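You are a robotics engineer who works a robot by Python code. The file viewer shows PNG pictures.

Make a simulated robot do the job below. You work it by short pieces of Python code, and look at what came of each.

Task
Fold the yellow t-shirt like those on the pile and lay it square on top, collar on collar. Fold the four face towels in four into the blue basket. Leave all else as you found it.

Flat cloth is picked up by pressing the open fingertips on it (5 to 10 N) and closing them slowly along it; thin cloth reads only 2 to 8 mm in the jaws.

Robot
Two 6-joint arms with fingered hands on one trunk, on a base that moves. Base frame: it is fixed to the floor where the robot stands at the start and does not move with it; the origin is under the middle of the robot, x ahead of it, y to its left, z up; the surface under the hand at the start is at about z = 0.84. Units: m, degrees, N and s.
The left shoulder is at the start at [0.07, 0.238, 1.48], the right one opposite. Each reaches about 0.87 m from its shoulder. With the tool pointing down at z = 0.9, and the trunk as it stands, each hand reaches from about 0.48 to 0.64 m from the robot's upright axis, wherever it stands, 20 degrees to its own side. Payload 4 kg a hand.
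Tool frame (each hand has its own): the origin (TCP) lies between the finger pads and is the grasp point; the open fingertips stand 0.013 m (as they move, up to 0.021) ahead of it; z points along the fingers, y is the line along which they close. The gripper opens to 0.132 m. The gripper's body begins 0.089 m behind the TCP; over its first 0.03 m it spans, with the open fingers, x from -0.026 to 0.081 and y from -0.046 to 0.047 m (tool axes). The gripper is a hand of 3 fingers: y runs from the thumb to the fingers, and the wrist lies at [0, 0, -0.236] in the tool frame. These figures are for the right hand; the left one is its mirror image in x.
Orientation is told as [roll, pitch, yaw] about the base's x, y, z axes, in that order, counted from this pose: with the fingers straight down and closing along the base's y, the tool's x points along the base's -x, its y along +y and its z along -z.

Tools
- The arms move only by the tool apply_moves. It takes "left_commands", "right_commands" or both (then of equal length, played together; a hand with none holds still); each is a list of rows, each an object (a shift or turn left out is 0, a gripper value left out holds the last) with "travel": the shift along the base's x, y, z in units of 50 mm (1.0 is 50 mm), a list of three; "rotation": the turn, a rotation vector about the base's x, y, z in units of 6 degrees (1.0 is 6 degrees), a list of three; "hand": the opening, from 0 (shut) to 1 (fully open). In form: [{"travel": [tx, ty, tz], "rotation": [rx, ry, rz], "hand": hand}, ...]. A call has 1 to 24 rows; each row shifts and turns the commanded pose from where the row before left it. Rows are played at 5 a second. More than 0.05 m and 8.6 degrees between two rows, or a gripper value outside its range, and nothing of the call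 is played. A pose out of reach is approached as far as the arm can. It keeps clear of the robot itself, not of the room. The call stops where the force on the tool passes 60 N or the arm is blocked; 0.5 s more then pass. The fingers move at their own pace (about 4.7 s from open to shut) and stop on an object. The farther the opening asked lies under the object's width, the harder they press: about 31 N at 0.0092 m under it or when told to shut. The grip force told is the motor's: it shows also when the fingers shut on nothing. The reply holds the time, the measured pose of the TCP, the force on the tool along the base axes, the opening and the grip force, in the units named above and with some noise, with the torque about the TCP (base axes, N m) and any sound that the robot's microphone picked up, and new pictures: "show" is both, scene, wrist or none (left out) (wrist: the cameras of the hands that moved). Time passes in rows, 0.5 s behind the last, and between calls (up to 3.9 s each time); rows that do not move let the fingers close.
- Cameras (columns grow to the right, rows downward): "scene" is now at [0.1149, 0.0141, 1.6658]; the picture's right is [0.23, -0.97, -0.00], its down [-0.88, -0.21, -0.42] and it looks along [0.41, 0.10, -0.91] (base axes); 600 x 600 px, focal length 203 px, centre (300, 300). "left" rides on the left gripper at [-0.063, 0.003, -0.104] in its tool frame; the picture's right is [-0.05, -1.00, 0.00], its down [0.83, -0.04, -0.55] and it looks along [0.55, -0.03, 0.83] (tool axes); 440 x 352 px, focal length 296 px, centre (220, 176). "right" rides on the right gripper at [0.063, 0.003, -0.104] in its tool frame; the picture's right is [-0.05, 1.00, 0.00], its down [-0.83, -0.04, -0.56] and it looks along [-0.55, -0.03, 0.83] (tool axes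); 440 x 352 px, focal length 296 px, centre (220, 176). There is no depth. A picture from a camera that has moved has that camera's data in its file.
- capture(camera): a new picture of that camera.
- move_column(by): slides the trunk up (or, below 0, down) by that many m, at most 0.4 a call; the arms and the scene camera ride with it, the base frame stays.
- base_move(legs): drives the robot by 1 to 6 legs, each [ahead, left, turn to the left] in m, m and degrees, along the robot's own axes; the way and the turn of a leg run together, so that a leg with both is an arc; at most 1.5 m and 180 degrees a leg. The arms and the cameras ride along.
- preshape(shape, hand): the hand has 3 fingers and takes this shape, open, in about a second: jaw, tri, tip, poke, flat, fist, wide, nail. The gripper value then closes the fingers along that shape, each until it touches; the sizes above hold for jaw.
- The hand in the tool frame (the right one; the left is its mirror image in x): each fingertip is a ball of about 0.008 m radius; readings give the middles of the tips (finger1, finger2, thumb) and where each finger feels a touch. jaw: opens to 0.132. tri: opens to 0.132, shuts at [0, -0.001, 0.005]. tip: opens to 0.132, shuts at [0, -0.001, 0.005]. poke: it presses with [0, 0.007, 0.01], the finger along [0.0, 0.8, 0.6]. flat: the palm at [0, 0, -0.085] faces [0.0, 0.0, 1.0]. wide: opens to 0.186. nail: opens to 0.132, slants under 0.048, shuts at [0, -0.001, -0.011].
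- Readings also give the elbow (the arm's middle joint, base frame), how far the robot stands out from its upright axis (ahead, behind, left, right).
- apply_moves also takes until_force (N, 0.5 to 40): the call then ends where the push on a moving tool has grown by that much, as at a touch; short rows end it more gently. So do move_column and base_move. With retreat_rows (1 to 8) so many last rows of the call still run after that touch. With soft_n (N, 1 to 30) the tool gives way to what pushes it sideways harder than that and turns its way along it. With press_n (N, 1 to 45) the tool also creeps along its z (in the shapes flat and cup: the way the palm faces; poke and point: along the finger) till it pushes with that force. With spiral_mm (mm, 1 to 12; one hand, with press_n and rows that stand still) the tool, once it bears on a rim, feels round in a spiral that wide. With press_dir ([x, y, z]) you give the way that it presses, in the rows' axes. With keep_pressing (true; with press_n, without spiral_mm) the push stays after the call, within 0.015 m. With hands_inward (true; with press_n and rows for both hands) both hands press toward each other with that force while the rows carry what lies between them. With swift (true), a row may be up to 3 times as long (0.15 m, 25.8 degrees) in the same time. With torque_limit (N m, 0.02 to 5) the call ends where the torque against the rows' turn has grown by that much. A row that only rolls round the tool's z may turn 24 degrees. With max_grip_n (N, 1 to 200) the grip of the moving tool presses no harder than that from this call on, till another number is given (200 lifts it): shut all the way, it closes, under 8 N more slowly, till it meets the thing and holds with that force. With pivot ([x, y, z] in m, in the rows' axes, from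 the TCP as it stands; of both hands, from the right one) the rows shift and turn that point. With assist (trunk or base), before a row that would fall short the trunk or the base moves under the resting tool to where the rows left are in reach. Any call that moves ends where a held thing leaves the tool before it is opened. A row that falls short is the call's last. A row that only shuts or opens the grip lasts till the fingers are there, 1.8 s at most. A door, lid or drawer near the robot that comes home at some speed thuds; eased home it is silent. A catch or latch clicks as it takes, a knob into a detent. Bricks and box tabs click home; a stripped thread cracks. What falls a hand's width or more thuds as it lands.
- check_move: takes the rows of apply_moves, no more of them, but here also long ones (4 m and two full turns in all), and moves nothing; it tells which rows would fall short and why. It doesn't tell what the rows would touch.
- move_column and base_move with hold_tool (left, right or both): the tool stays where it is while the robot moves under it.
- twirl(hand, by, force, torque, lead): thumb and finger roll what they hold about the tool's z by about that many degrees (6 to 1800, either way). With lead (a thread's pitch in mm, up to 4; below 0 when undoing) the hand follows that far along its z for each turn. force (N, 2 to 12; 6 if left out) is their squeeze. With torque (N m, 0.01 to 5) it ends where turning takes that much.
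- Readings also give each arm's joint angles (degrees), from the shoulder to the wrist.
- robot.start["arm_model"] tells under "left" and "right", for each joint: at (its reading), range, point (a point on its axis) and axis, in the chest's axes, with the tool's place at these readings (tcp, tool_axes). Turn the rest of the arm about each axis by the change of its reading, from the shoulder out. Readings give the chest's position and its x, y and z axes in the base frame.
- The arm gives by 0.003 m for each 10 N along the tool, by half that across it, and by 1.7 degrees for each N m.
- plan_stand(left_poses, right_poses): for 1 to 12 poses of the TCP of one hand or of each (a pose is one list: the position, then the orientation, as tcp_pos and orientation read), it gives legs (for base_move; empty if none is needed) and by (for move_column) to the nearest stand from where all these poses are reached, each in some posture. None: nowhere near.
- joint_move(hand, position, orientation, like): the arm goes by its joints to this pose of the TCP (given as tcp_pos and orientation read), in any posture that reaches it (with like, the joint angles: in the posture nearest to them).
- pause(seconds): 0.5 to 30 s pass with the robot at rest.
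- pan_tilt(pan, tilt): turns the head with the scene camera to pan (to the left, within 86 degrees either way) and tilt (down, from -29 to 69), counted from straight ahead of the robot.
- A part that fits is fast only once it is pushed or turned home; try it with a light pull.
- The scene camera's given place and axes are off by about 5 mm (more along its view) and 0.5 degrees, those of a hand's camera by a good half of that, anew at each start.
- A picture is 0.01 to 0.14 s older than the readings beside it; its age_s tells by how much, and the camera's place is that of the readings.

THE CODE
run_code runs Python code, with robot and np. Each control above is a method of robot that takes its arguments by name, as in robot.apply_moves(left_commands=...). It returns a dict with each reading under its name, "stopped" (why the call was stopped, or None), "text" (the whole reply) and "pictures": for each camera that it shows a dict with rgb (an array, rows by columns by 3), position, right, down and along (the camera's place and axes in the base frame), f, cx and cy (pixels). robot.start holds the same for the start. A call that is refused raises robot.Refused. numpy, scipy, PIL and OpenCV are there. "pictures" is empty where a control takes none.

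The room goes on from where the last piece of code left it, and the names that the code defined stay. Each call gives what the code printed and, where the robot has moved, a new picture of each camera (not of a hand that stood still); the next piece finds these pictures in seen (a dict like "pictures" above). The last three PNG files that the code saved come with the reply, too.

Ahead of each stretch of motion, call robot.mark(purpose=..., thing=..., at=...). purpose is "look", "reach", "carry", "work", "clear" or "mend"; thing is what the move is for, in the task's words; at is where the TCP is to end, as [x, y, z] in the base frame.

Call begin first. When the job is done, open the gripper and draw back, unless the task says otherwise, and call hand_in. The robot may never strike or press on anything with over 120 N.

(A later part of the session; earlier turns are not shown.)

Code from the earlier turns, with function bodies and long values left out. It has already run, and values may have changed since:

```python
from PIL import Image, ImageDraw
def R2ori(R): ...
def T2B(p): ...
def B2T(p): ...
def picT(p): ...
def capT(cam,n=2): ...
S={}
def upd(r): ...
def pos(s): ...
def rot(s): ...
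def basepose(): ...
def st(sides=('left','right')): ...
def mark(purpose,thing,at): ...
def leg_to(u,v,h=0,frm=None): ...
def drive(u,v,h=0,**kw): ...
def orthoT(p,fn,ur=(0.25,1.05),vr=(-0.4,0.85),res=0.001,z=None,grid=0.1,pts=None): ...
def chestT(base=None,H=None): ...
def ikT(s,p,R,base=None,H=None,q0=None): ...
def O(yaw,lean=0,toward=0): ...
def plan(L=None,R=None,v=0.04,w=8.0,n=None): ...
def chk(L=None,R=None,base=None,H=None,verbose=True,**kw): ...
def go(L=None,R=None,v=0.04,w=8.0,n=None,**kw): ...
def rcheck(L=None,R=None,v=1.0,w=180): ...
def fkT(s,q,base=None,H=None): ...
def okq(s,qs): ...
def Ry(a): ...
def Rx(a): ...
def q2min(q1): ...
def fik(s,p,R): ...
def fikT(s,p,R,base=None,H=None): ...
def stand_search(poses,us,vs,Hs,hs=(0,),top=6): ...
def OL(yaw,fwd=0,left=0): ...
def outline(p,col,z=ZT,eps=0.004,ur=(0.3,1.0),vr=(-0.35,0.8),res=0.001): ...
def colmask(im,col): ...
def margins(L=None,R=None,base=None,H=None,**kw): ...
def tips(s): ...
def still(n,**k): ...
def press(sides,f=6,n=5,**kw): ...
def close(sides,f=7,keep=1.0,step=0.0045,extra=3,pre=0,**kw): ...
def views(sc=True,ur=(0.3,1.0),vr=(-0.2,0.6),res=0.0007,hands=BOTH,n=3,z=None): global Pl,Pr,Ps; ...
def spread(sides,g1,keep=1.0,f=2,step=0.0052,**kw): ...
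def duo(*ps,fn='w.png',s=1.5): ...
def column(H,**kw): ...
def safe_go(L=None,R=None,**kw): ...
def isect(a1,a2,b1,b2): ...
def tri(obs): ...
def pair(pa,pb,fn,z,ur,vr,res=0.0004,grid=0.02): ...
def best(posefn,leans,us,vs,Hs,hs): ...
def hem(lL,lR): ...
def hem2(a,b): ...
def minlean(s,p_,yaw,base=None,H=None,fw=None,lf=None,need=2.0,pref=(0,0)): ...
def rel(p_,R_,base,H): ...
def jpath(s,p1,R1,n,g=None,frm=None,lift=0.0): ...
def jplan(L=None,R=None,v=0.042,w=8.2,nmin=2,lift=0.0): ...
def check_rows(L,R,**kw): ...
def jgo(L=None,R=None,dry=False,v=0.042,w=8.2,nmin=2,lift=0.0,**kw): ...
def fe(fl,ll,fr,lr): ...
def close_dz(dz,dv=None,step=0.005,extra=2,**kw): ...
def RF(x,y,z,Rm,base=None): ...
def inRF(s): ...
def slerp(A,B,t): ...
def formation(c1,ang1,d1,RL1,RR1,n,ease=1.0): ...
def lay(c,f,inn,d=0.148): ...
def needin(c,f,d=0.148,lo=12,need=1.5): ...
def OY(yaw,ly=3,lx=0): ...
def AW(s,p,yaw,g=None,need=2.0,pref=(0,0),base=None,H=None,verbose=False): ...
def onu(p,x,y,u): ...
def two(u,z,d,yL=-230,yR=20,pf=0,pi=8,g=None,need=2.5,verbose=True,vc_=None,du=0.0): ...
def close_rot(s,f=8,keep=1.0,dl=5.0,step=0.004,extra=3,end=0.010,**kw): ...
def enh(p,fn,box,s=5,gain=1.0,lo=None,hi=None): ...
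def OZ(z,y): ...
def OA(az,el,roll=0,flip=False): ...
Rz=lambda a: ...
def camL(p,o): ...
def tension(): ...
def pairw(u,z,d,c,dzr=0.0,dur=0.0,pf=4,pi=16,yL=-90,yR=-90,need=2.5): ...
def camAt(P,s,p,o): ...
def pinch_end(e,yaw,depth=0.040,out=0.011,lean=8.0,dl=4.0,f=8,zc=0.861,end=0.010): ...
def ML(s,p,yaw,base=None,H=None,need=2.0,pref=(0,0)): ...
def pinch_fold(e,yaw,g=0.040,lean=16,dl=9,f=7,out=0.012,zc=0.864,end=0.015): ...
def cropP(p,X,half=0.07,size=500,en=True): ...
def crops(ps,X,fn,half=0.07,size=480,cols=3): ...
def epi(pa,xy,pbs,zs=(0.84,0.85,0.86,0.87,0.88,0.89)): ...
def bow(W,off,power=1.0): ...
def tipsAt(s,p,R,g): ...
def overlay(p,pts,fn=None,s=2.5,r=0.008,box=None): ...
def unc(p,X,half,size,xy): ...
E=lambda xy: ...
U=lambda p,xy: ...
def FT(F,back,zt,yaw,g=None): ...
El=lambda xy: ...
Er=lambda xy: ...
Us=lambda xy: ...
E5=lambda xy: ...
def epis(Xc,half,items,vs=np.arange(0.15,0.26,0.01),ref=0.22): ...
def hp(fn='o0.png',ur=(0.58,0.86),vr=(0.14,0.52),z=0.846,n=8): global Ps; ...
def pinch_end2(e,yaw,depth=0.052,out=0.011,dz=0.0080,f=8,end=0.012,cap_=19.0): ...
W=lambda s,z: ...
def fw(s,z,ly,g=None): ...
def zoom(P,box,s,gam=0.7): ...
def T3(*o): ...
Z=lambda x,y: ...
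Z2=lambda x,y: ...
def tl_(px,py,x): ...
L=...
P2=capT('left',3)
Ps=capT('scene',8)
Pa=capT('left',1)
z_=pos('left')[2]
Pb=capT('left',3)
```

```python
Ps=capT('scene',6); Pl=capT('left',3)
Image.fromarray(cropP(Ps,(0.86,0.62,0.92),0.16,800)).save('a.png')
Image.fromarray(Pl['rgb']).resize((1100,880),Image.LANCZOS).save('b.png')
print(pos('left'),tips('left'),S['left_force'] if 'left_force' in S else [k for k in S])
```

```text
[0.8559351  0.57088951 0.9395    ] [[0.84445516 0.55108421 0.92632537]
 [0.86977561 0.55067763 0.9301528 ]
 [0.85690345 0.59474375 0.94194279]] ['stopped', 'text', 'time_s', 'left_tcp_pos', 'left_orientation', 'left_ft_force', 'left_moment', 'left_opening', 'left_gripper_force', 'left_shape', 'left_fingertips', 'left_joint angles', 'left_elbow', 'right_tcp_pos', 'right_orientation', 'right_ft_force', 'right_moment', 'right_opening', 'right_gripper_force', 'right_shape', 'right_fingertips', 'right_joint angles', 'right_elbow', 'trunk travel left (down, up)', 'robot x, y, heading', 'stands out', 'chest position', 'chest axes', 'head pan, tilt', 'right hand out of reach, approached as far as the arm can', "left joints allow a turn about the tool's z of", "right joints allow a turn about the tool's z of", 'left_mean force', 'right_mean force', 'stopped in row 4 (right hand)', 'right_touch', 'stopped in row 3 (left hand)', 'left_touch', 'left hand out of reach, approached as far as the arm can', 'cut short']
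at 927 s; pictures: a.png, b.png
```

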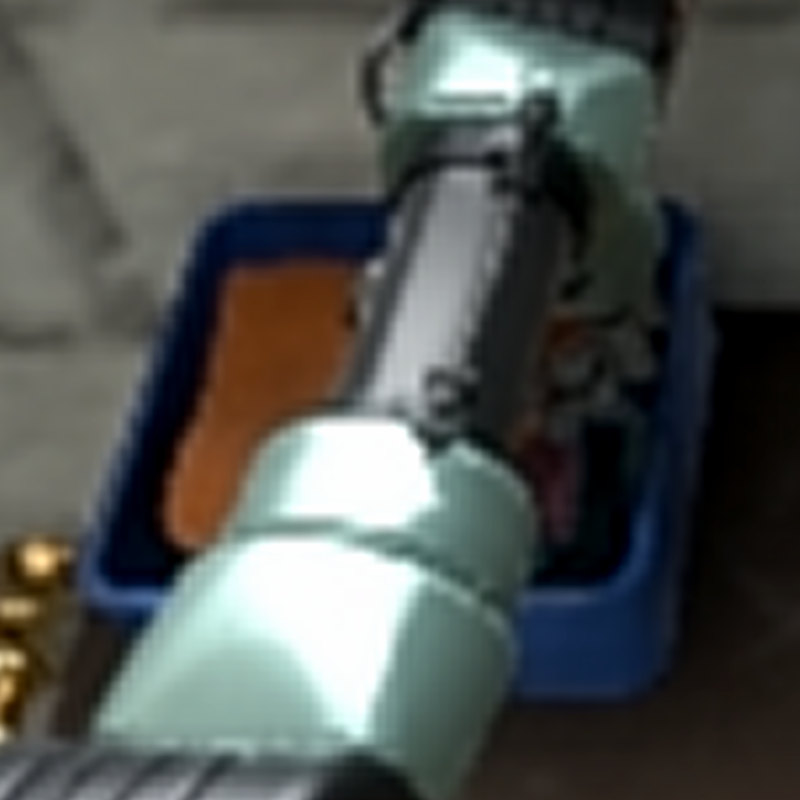

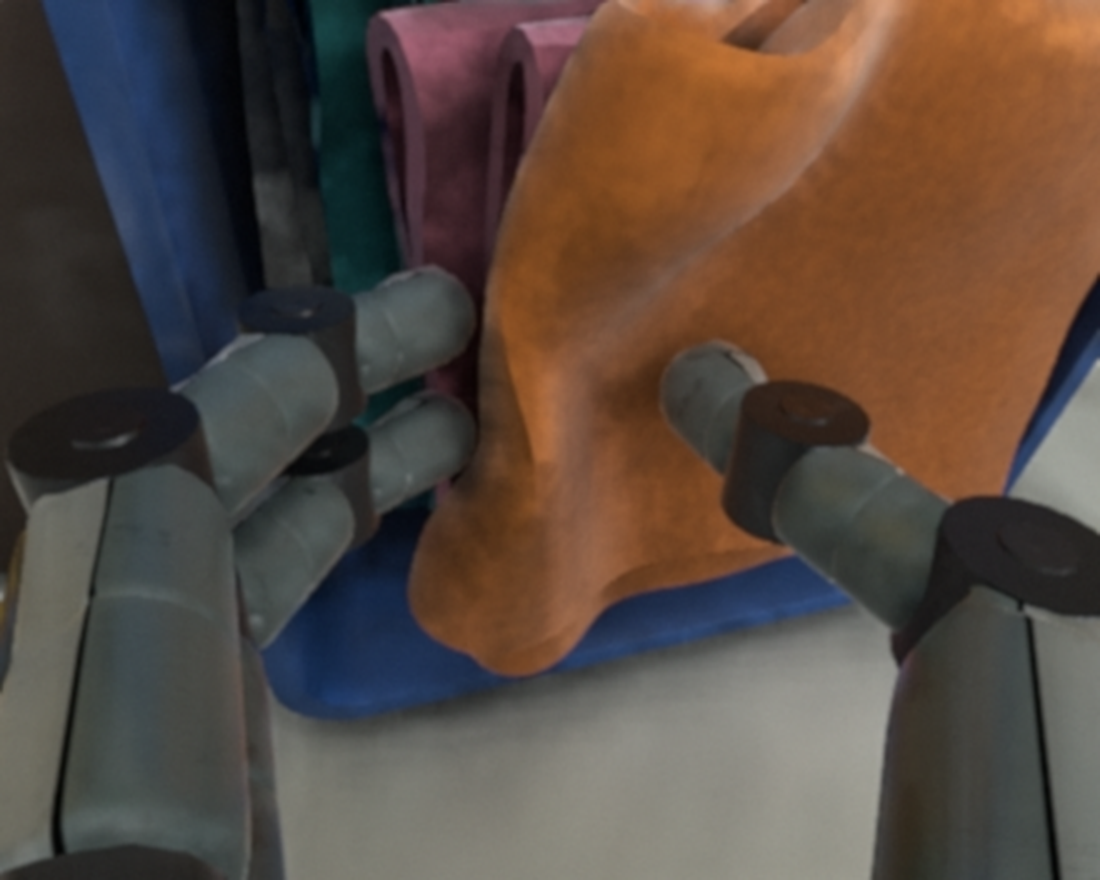

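```python
L=[((0.852,0.553,0.946),OL(-180,9,8),0.028),((0.842,0.525,0.949),OL(-180,10,3),0.028)]
print(margins(L,None,v=0.01,w=4))
print(rcheck(L,None)['text'])
for p_,R_,g in L:
    print(np.round([np.array(p_)+R_@np.array(t) for t in S['left_fingertips']],3))
print(S['left_ft_force'])
```

```text
{'left': (6.8, 5, 6)}
every row is in reach
left fingertips at the last pose, as now bent (base frame): [[0.931, 0.277, 0.941], [0.954, 0.271, 0.945], [0.954, 0.32, 0.946]]
[[0.841 0.531 0.936]
 [0.866 0.531 0.94 ]
 [0.853 0.577 0.945]]
[[0.831 0.503 0.94 ]
 [0.856 0.503 0.946]
 [0.844 0.549 0.946]]
[0.5, 0.0, 0.6]
at 927 s; pictures: scene
```

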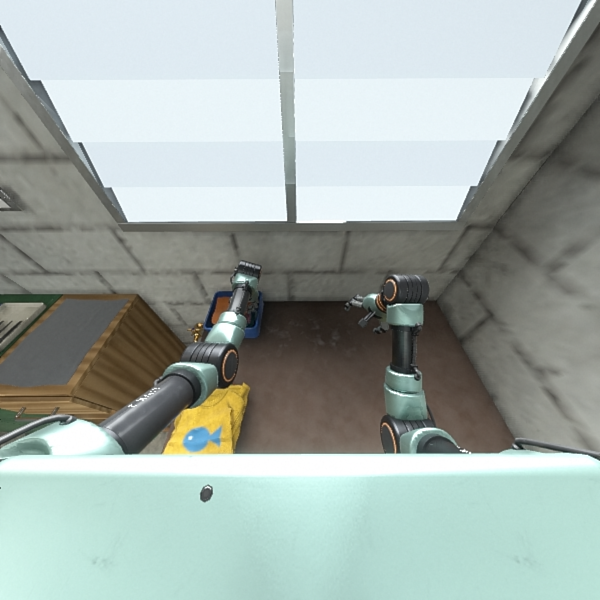

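```python
mark('work','orange face towel',(0.842,0.525,0.949))
r=safe_go(L,None,v=0.01,w=4,until_force=7)
print(r['stopped'],pos('left'),tips('left').round(3),S['left_ft_force'])
Pl=capT('left',3); Ps=capT('scene',6)
Image.fromarray(cropP(Ps,(0.86,0.62,0.92),0.16,800)).save('a.png')
Image.fromarray(Pl['rgb']).resize((1100,880),Image.LANCZOS).save('b.png')
```

```text
None [0.84110545 0.52507192 0.9497    ] [[0.83  0.503 0.941]
 [0.854 0.504 0.945]
 [0.841 0.549 0.947]] [0.5, 0.6, 0.6]
at 929 s; pictures: scene, left, a.png, b.png
```

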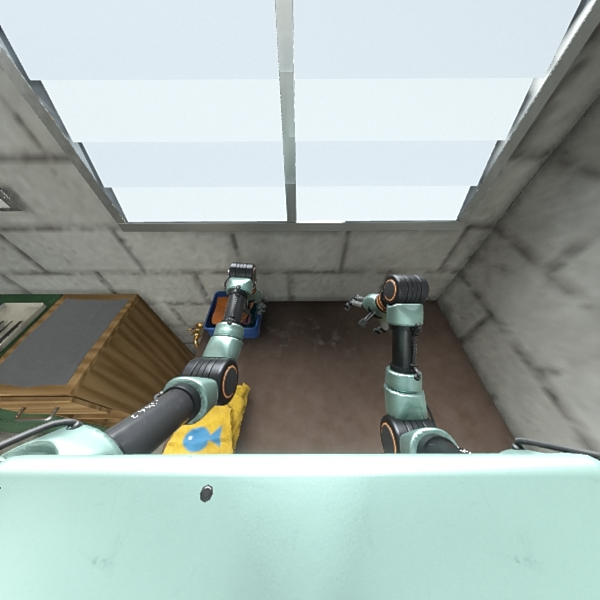

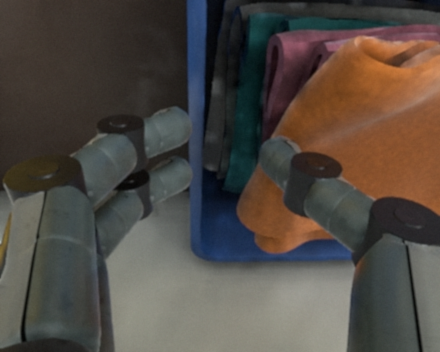

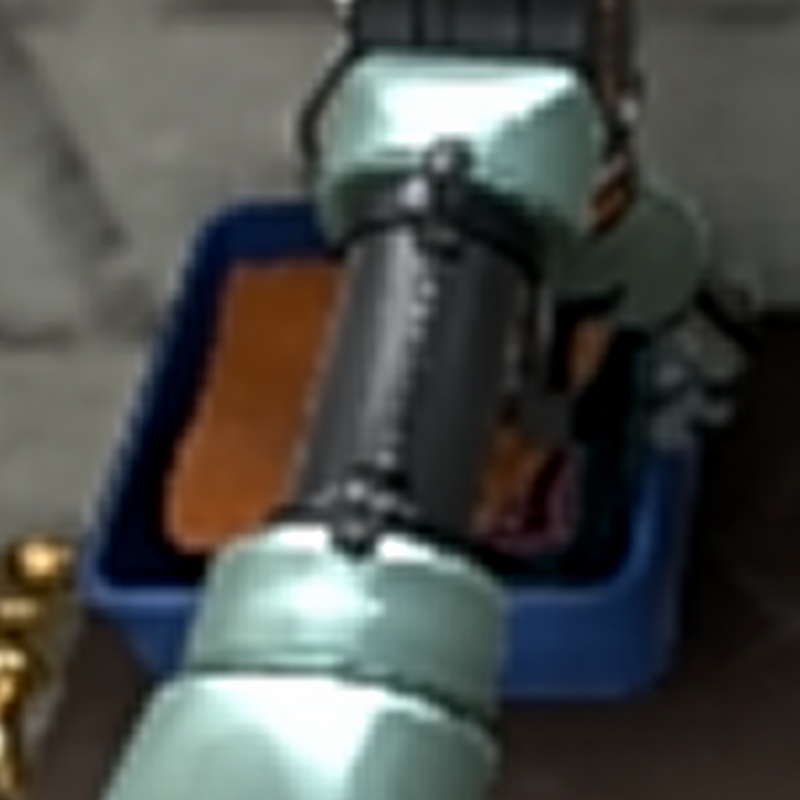

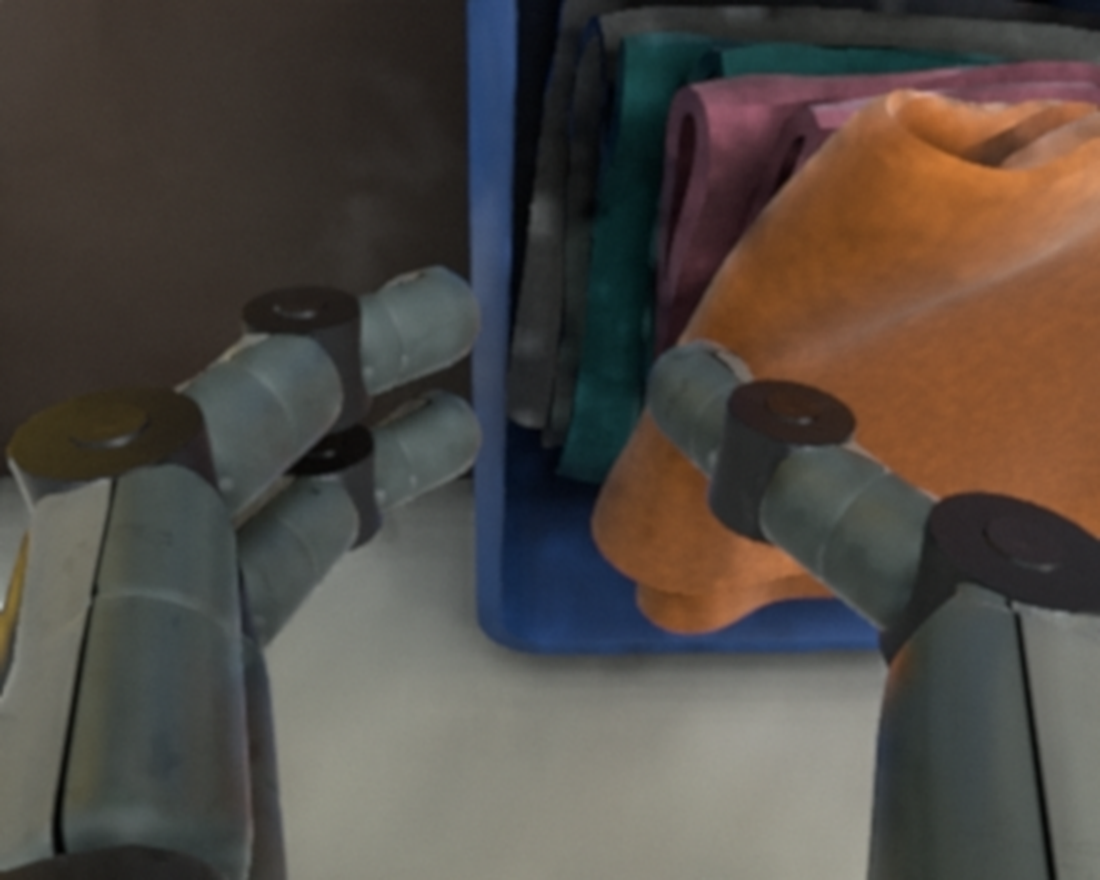

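```python
P1=Pl
L=[((0.83,0.535,0.985),OL(-180,13,3),0.028),((0.79,0.61,1.005),OL(-180,20,3),0.028)]
print(margins(L,None,v=0.03,w=6))
mark('mend','orange face towel',(0.79,0.61,1.005))
r=safe_go(L,None,v=0.03,w=6)
print(r['stopped'],pos('left'),tips('left').round(3),S['left_ft_force'])
Pl=capT('left',3); Ps=capT('scene',6); P2=Pl
Image.fromarray(cropP(Ps,(0.86,0.62,0.92),0.16,800)).save('a.png')
Image.fromarray(Pl['rgb']).resize((1100,880),Image.LANCZOS).save('b.png')
```

```text
{'left': (5.9, 1, 5)}
None [0.7900378  0.61004312 1.0047    ] [[0.781 0.588 0.994]
 [0.803 0.589 1.003]
 [0.79  0.634 1.002]] [0.6, 0.2, 0.6]
at 931 s; pictures: scene, left, a.png, b.png
```

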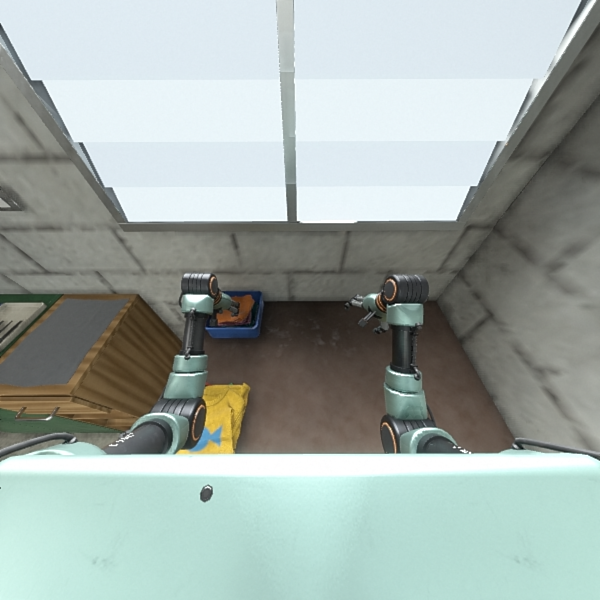

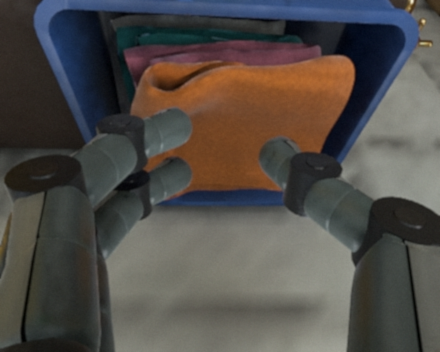

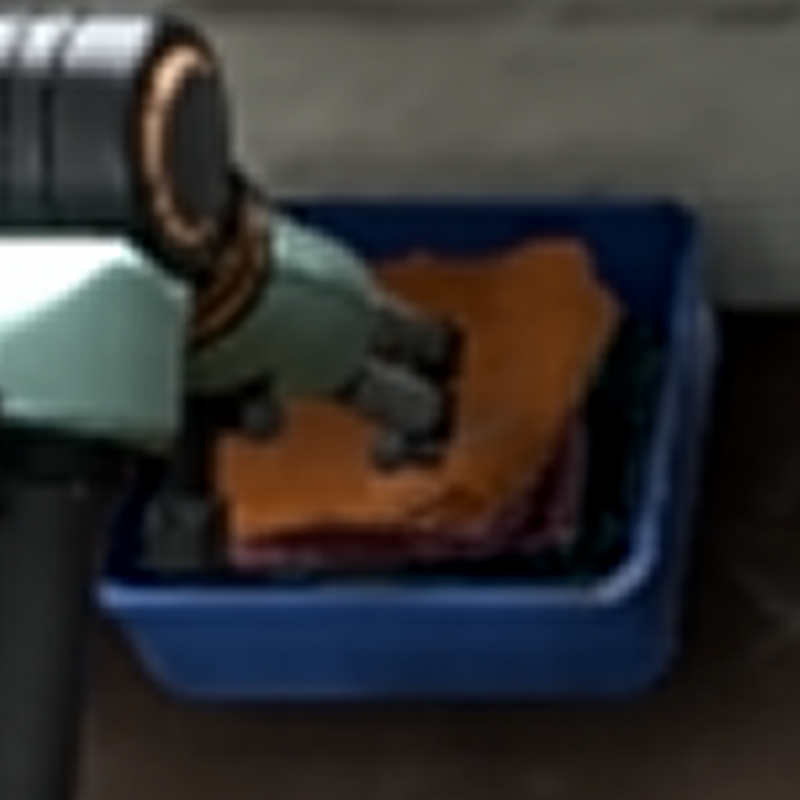

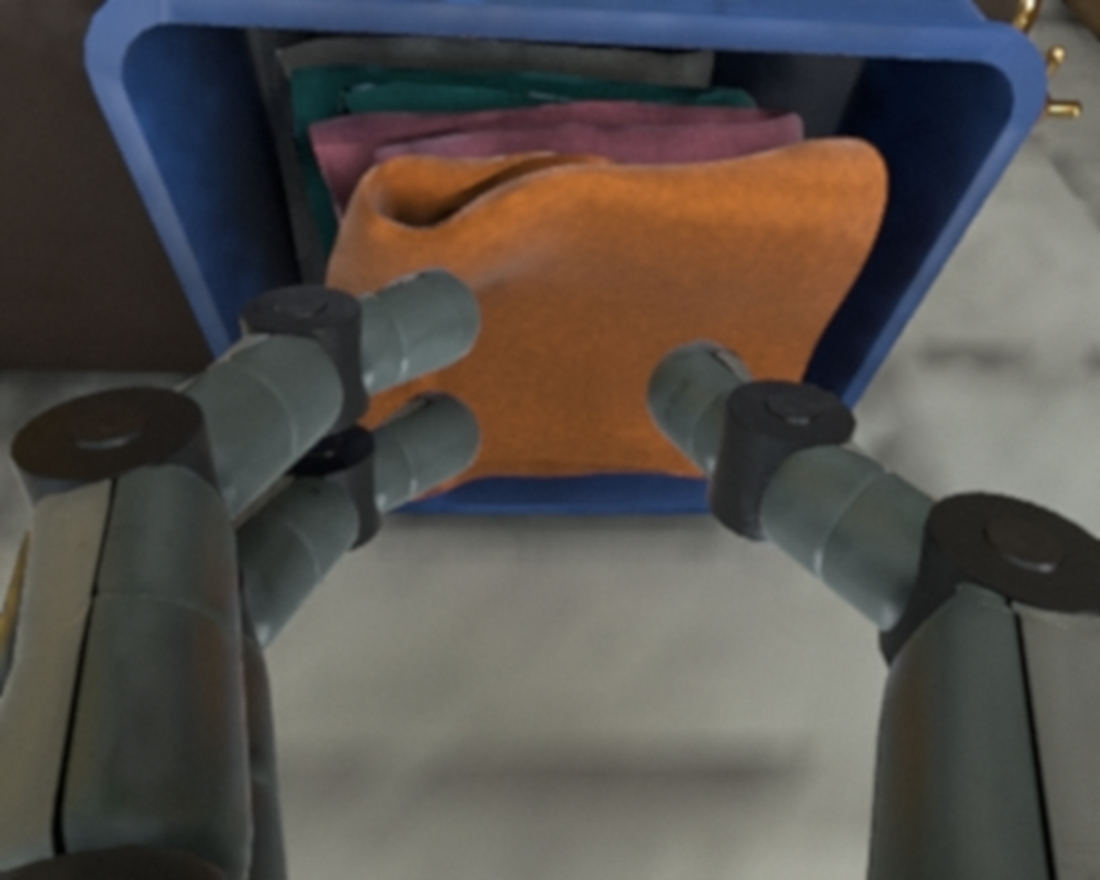

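```python
zoom(P1,(240,0,440,130),6).save('a.png'); zoom(P2,(110,20,310,150),6).save('b.png')
for a,b in [((895,100),(378,180)),((1010,165),(425,225)),((985,160),(410,215))]:
    print(tri([(P1,np.array(a)/2.5),(P2,np.array(b)/2.5)]))
orthoT(Ps,'o0.png',ur=(0.74,1.0),vr=(0.48,0.76),res=0.0003,z=0.93,grid=0.02)
```

```text
(array([0.7975, 0.5726, 0.9342]), [3.0, 1.9])
(array([0.8001, 0.5842, 0.9473]), [0.7, 0.4])
(array([0.7996, 0.5811, 0.9457]), [1.2, 0.8])
at 931 s; pictures: a.png, b.png, o0.png
```

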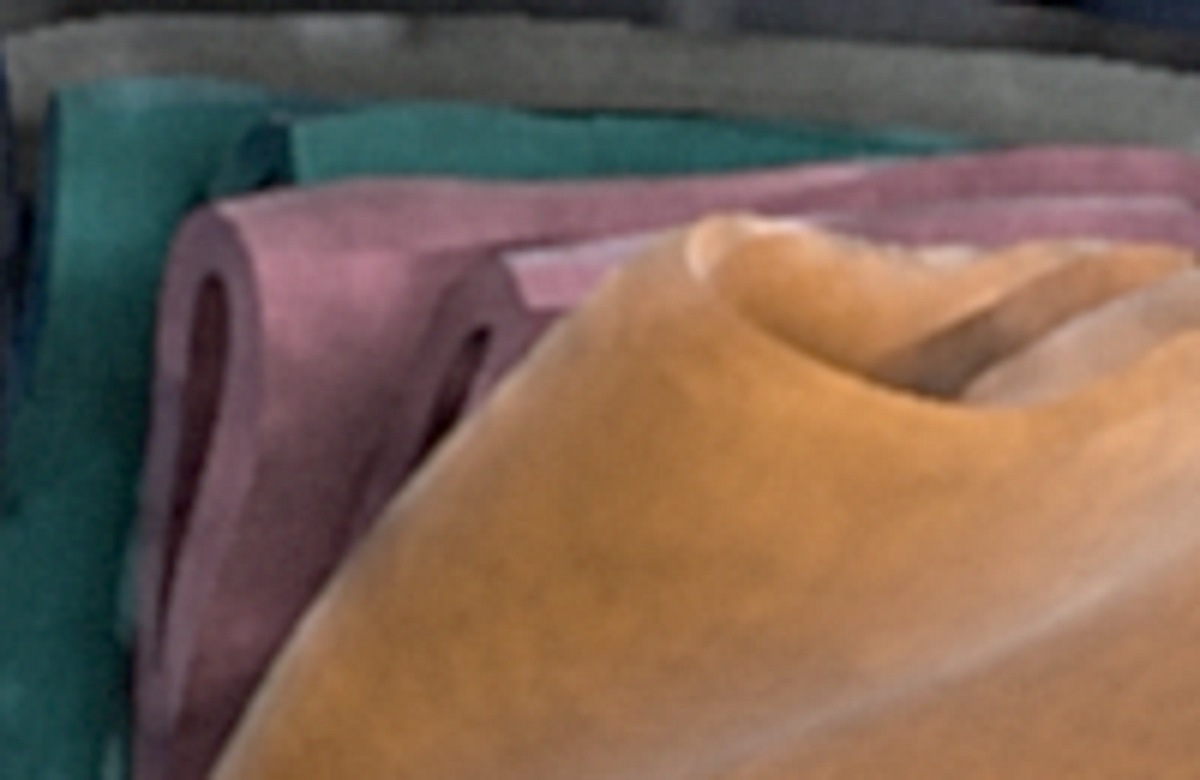

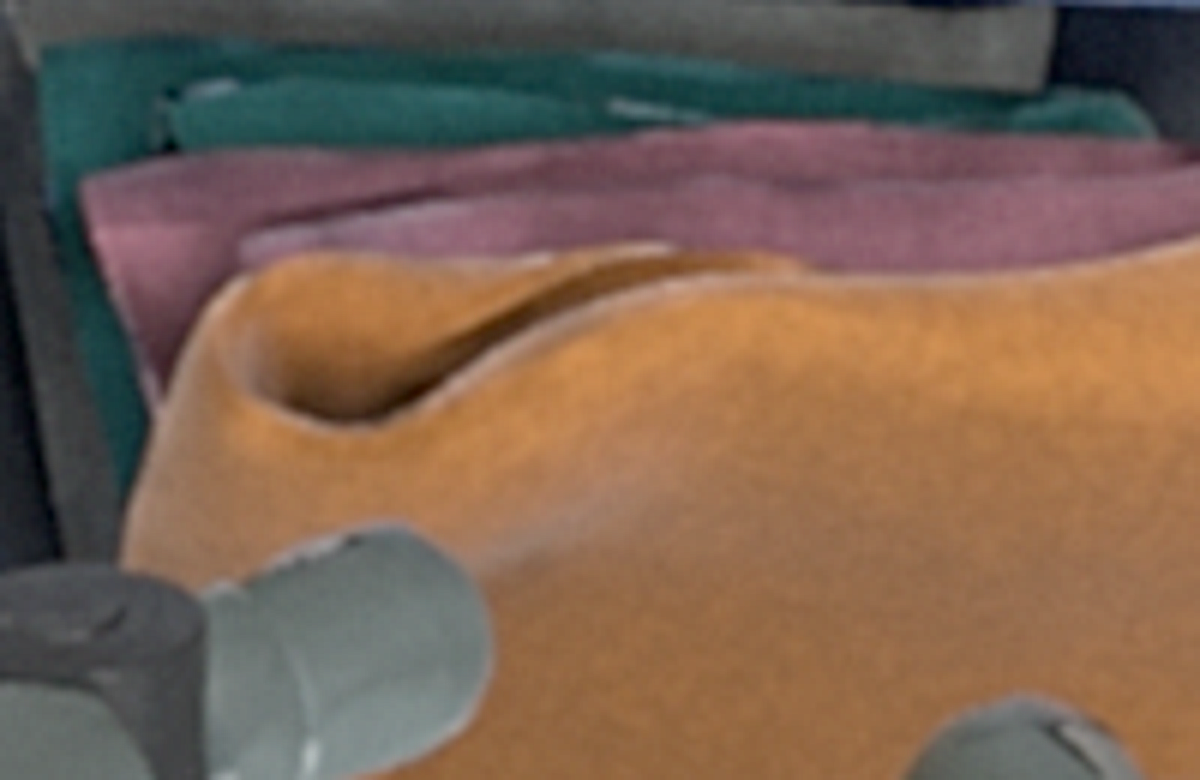

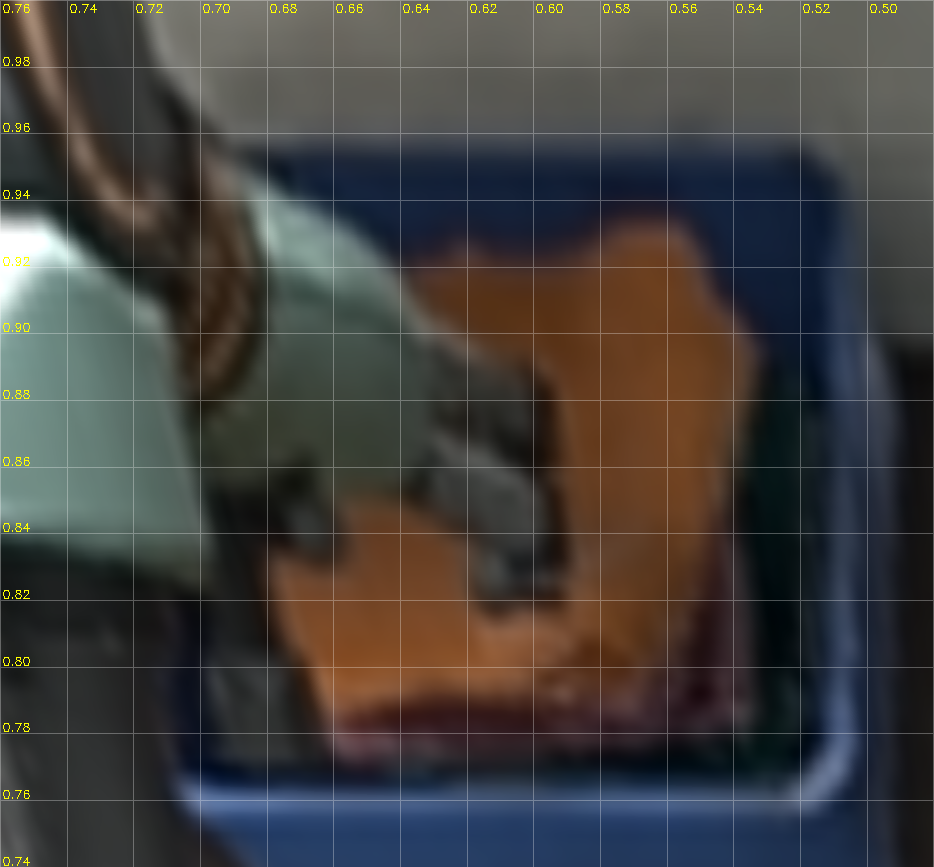

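```python
Rr=OL(-180,10,14)
L1=[((0.814,0.624,0.966),Rr,0.028)]
L2=[((0.814,0.607,0.947),Rr,0.028),((0.814,0.590,0.941),Rr,0.028)]
L3=[((0.808,0.582,0.965),Rr,0.028),((0.775,0.585,1.005),OL(-180,22,4),0.028)]
print(margins(L1+L2+L3,None,v=0.02,w=6))
for p_,R_,g in L1+L2:
    print(np.round([np.array(p_)+R_@np.array(t) for t in S['left_fingertips']],3).tolist())
print(rcheck(L1+L2+L3,None)['text'])
```

```text
{'left': (5.0, 8, 11)}
[[0.804, 0.604, 0.953], [0.827, 0.604, 0.958], [0.814, 0.648, 0.968]]
[[0.804, 0.587, 0.934], [0.827, 0.587, 0.939], [0.814, 0.631, 0.949]]
[[0.804, 0.57, 0.928], [0.827, 0.57, 0.933], [0.814, 0.614, 0.943]]
every row is in reach
left fingertips at the last pose, as now bent (base frame): [[0.884, 0.353, 0.994], [0.905, 0.347, 1.003], [0.905, 0.393, 1.003]]
at 931 s; pictures: scene
```

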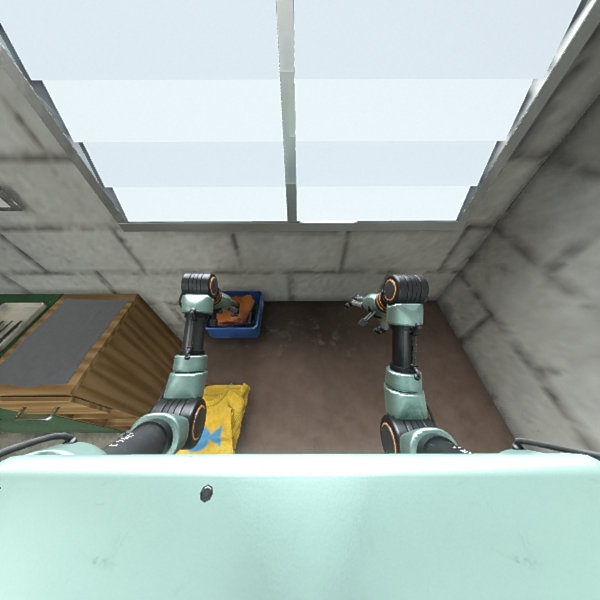

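```python
L1=[((0.817,0.624,0.966),Rr,0.028)]
L2=[((0.817,0.608,0.949),Rr,0.028),((0.817,0.590,0.943),Rr,0.028)]
mark('work','orange face towel',(0.817,0.590,0.943))
r=safe_go(L1+L2,None,v=[0.02,0.01,0.008],w=6)
print(r['stopped'],pos('left'),tips('left').round(3),S['left_ft_force'])
Pl=capT('left',2); P3=Pl
Image.fromarray(Pl['rgb']).resize((1100,880),Image.LANCZOS).save('a.png')
mark('clear','orange face towel',(0.775,0.585,1.005))
L3=[((0.812,0.584,0.967),Rr,0.028),((0.775,0.585,1.005),OL(-180,22,4),0.05)]
r=safe_go(L3,None,v=[0.015,0.025],w=6)
print(r['stopped'],pos('left'),tips('left').round(3),S['left_ft_force'])
Pl=capT('left',3); Ps=capT('scene',6); P4=Pl
Image.fromarray(Pl['rgb']).resize((1100,880),Image.LANCZOS).save('b.png')
Image.fromarray(cropP(Ps,(0.86,0.62,0.92),0.16,800)).save('c.png')
```

```text
None [0.81756568 0.59044936 0.9432    ] [[0.807 0.57  0.93 ]
 [0.831 0.571 0.935]
 [0.817 0.614 0.945]] [0.6, 0.9, 1.1]
None [0.77532083 0.58481891 1.0041    ] [[0.767 0.554 0.992]
 [0.788 0.552 1.002]
 [0.776 0.619 1.002]] [1.1, 0.1, 0.9]
at 936 s; pictures: scene, left, a.png, b.png, c.png
```

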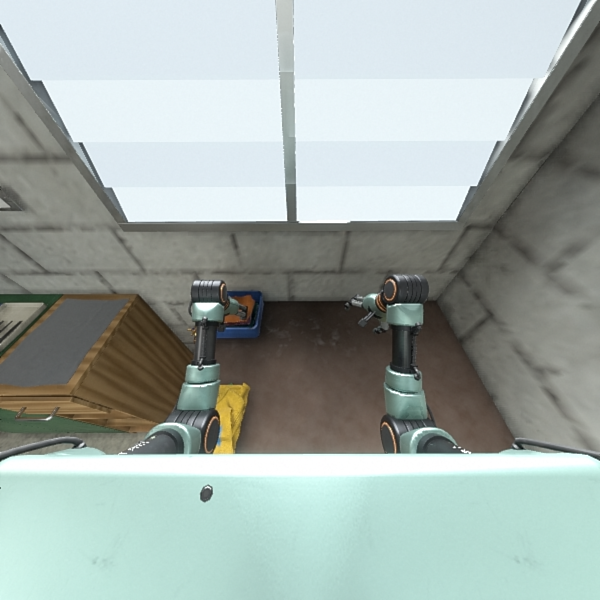

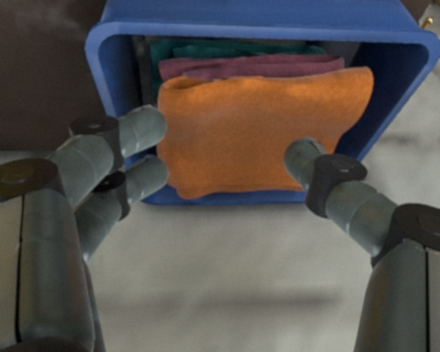

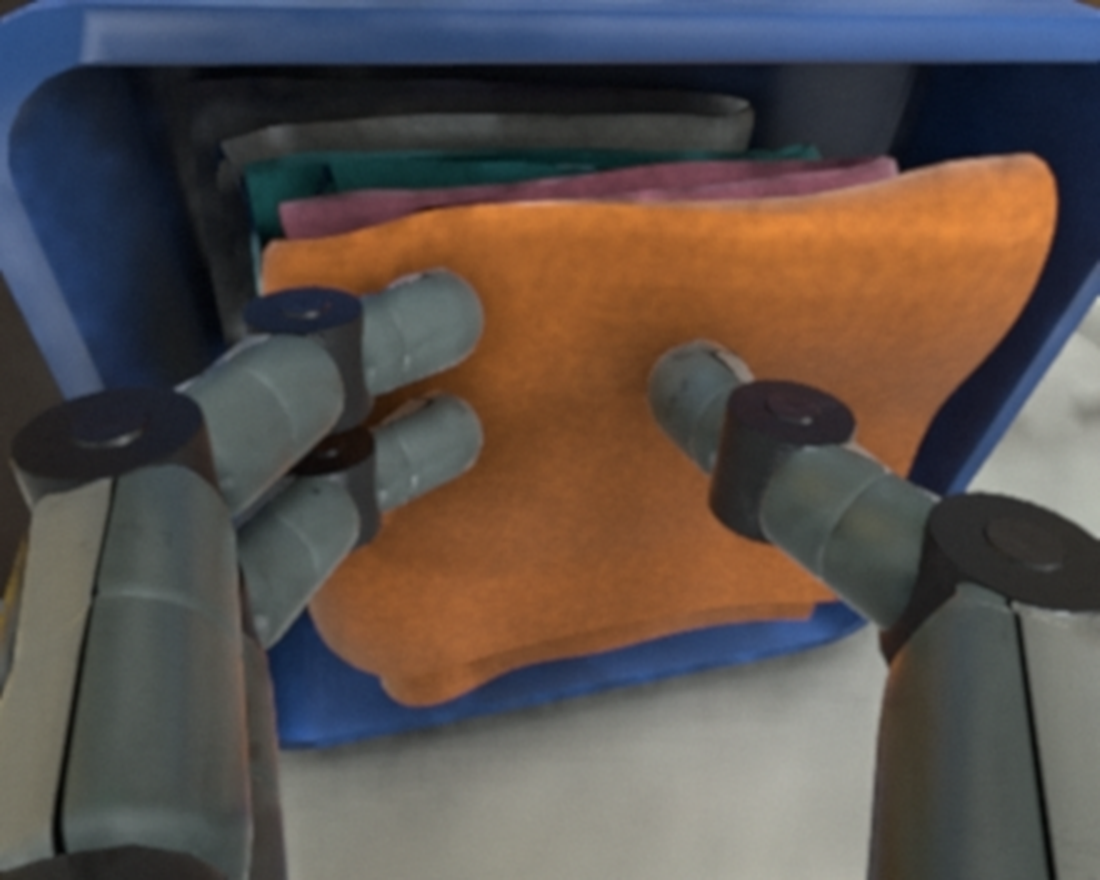

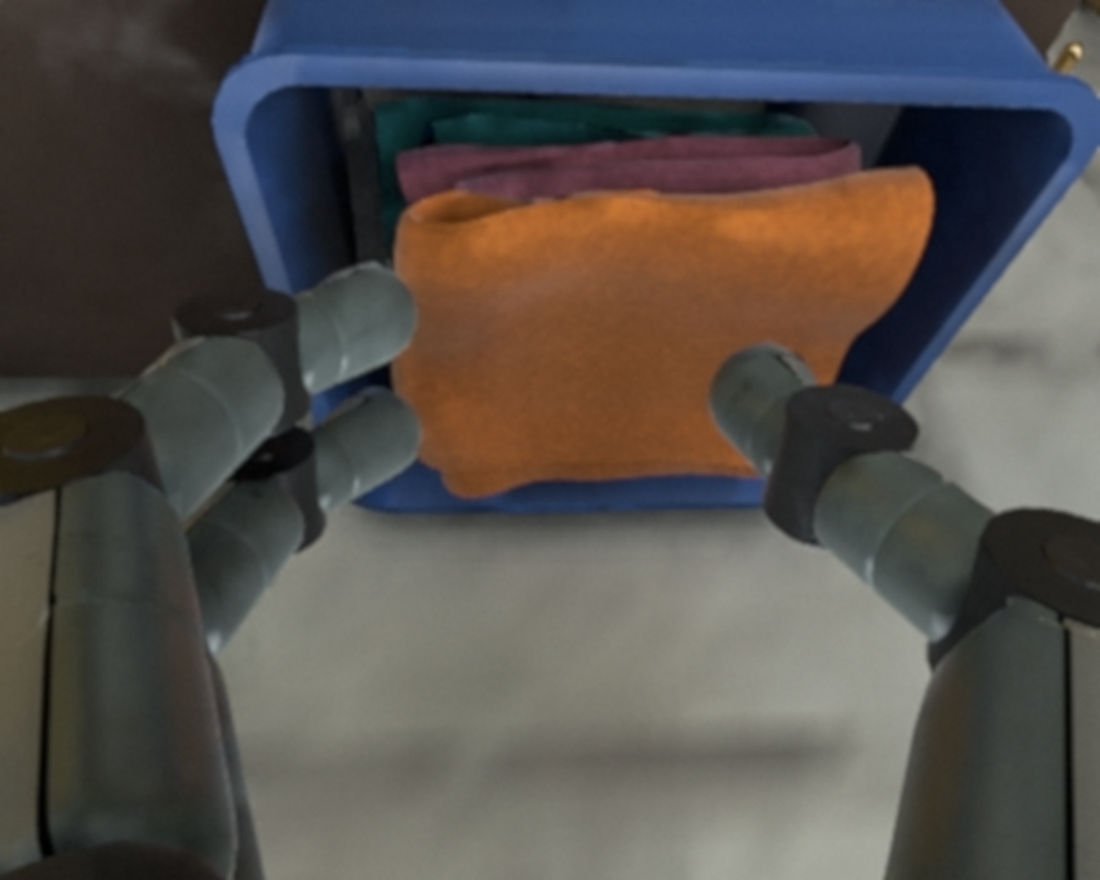

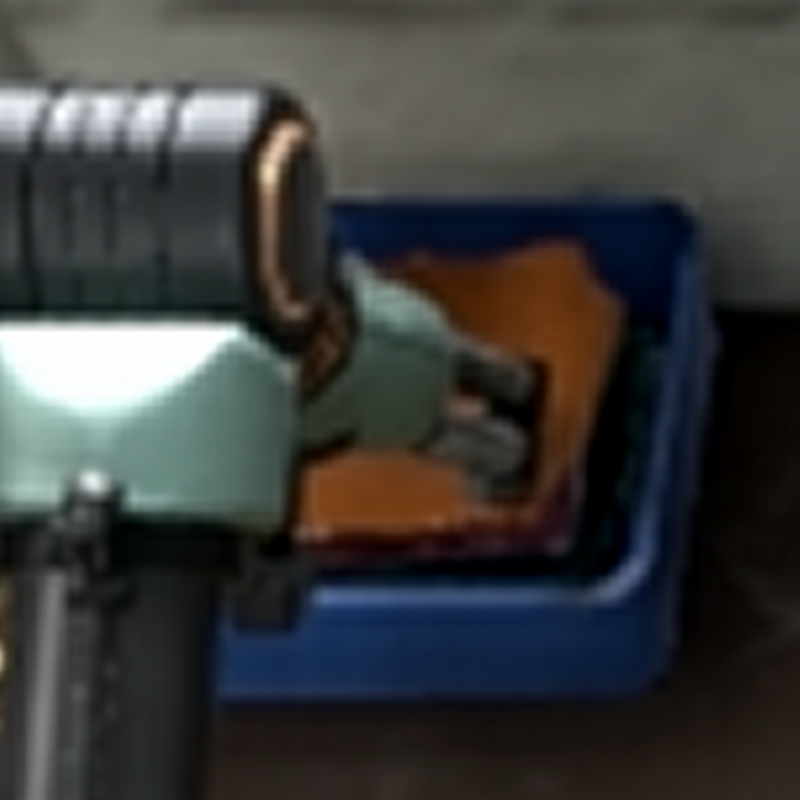

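```python
w=AW('left',(0.70,0.44,1.08),-150,0.11,pref=(12,0),need=4,verbose=True)
L=[w]
print(margins(L,None,v=0.025,w=6))
mark('clear','orange face towel',(0.70,0.44,1.08))
r=safe_go(L,None,v=0.02,w=6)
print(r['stopped'],pos('left'),S['left_opening'],S['right_opening'])
Ps=capT('scene',8); Pl=capT('left',3); P5=Pl
orthoT(Ps,'o0.png',ur=(0.74,1.0),vr=(0.48,0.76),res=0.0003,z=0.93,grid=0.02)
orthoT(Ps,'o1.png',ur=(0.28,1.0),vr=(-0.36,0.82),res=0.001,z=0.85,grid=0.1)
Image.fromarray(Pl['rgb']).resize((1100,880),Image.LANCZOS).save('b.png')
```

```text
left [0.7  0.44 1.08] -150 14 -32
{'left': (3.8, 6, 9)}
None [0.69987821 0.44044003 1.0811    ] 0.109 0.0984
at 939 s; pictures: scene, left, o0.png, o1.png, b.png
```

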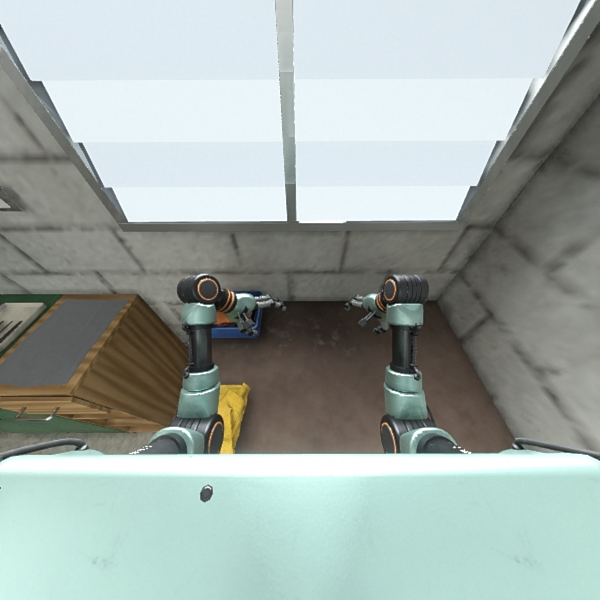

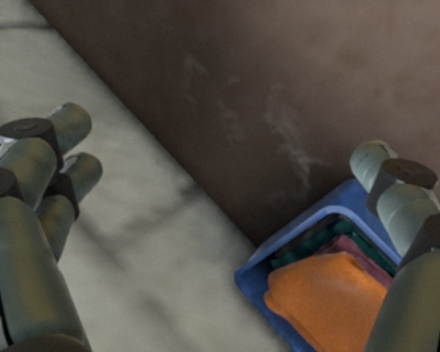

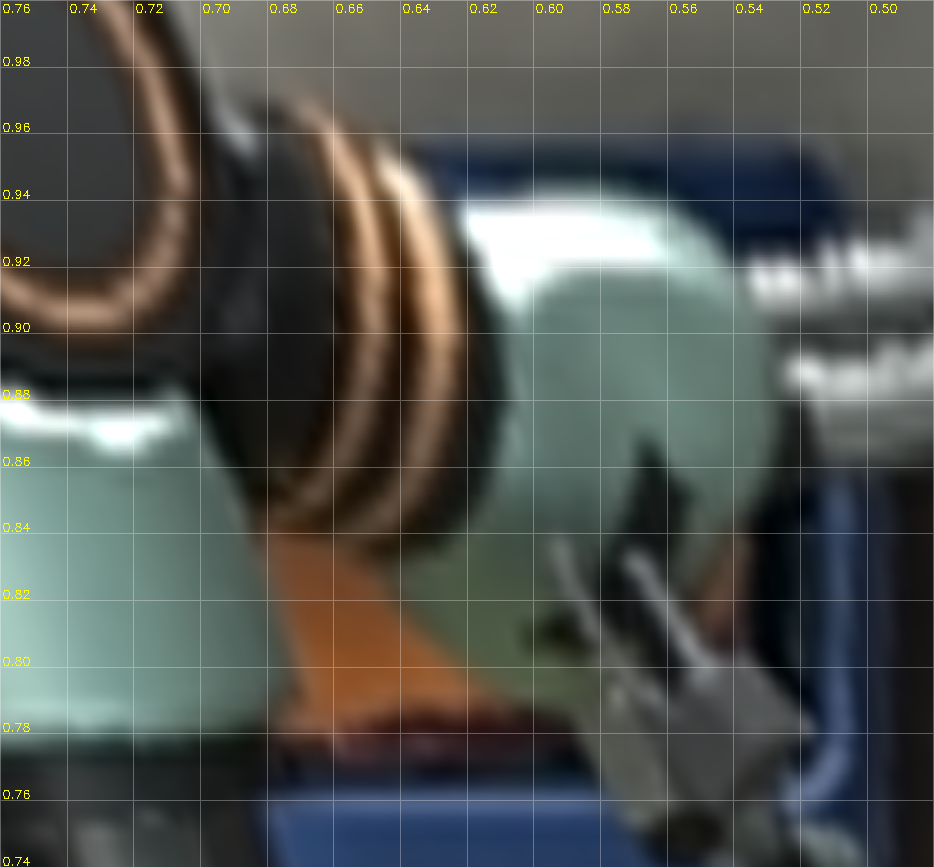

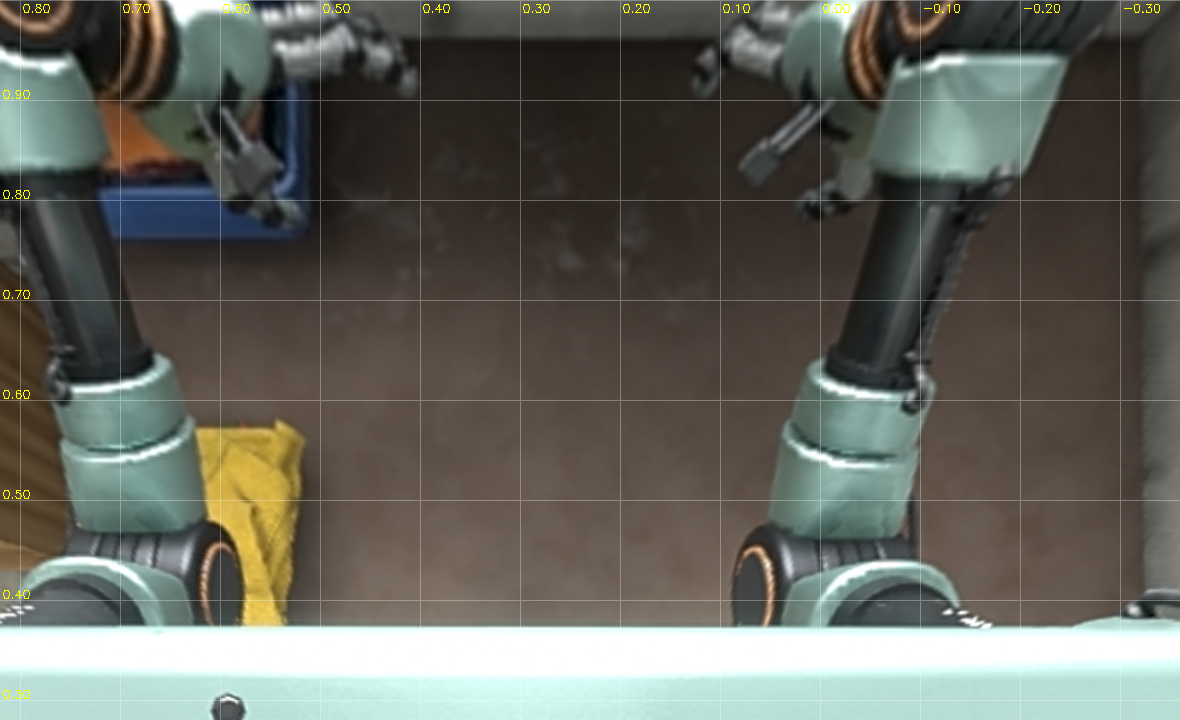

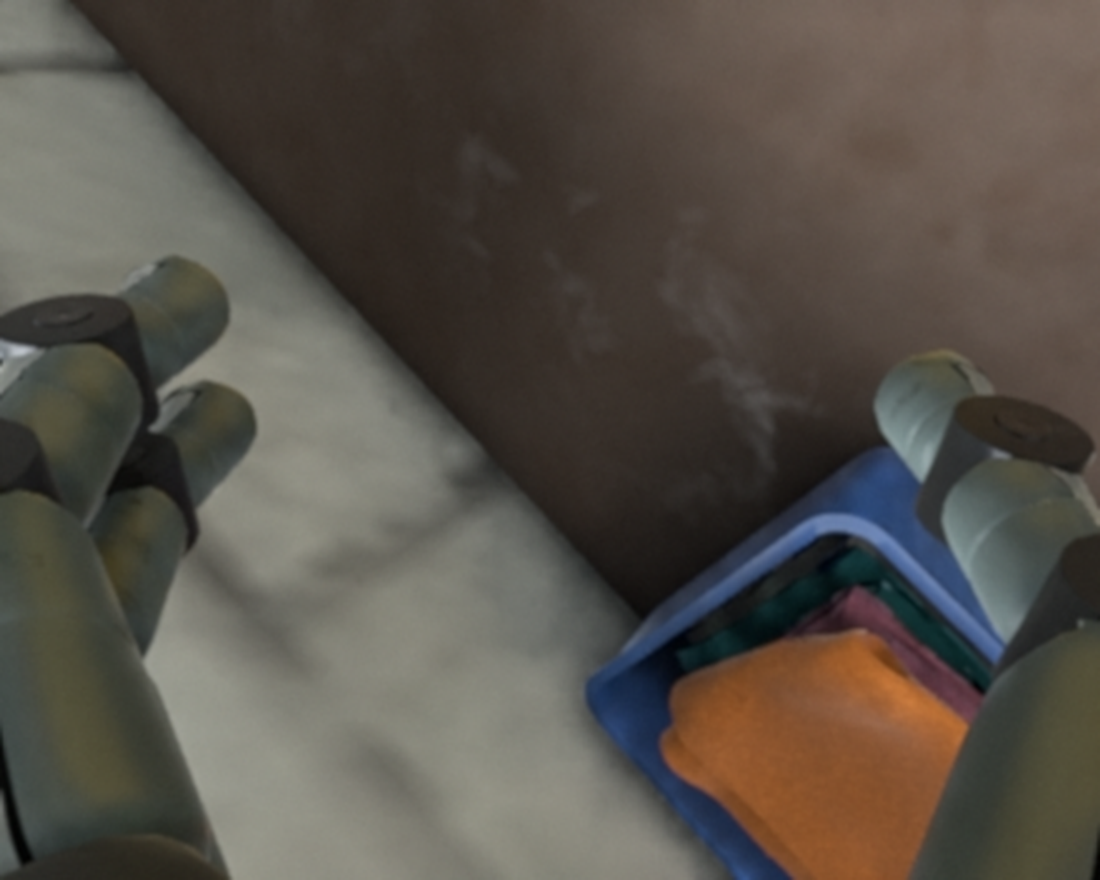

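```python
P0=robot.start['pictures']['scene']
Image.fromarray(P0['rgb']).resize((1000,1000),Image.LANCZOS).save('a.png')
Ps=capT('scene',8)
zoom(Ps,(130,260,330,470),5).save('b.png')
print(S['left_elbow'],S['right_elbow'],S['left_ft_force'],S['right_ft_force'])
print(tri([(P4,np.array((925,175))/2.5),(P3,np.array((1040,160))/2.5)]))
print(tri([(P4,np.array((470,497))/2.5),(P3,np.array((420,705))/2.5),(P5,np.array((662,745))/2.5)]))
print(tri([(P4,np.array((405,210))/2.5),(P5,np.array((868,632))/2.5)]))
```

```text
[0.511, 0.445, 1.097] [0.394, 0.011, 1.096] [0.6, 0.5, 0.6] [-1.8, -0.1, 0.3]
(array([0.7861, 0.6801, 0.9275]), [0.8, 1.0])
(array([0.949 , 0.5628, 0.9196]), [3.8, 5.3, 6.4])
(array([0.7959, 0.5537, 0.9279]), [4.0, 2.4])
at 939 s; pictures: a.png, b.png
```

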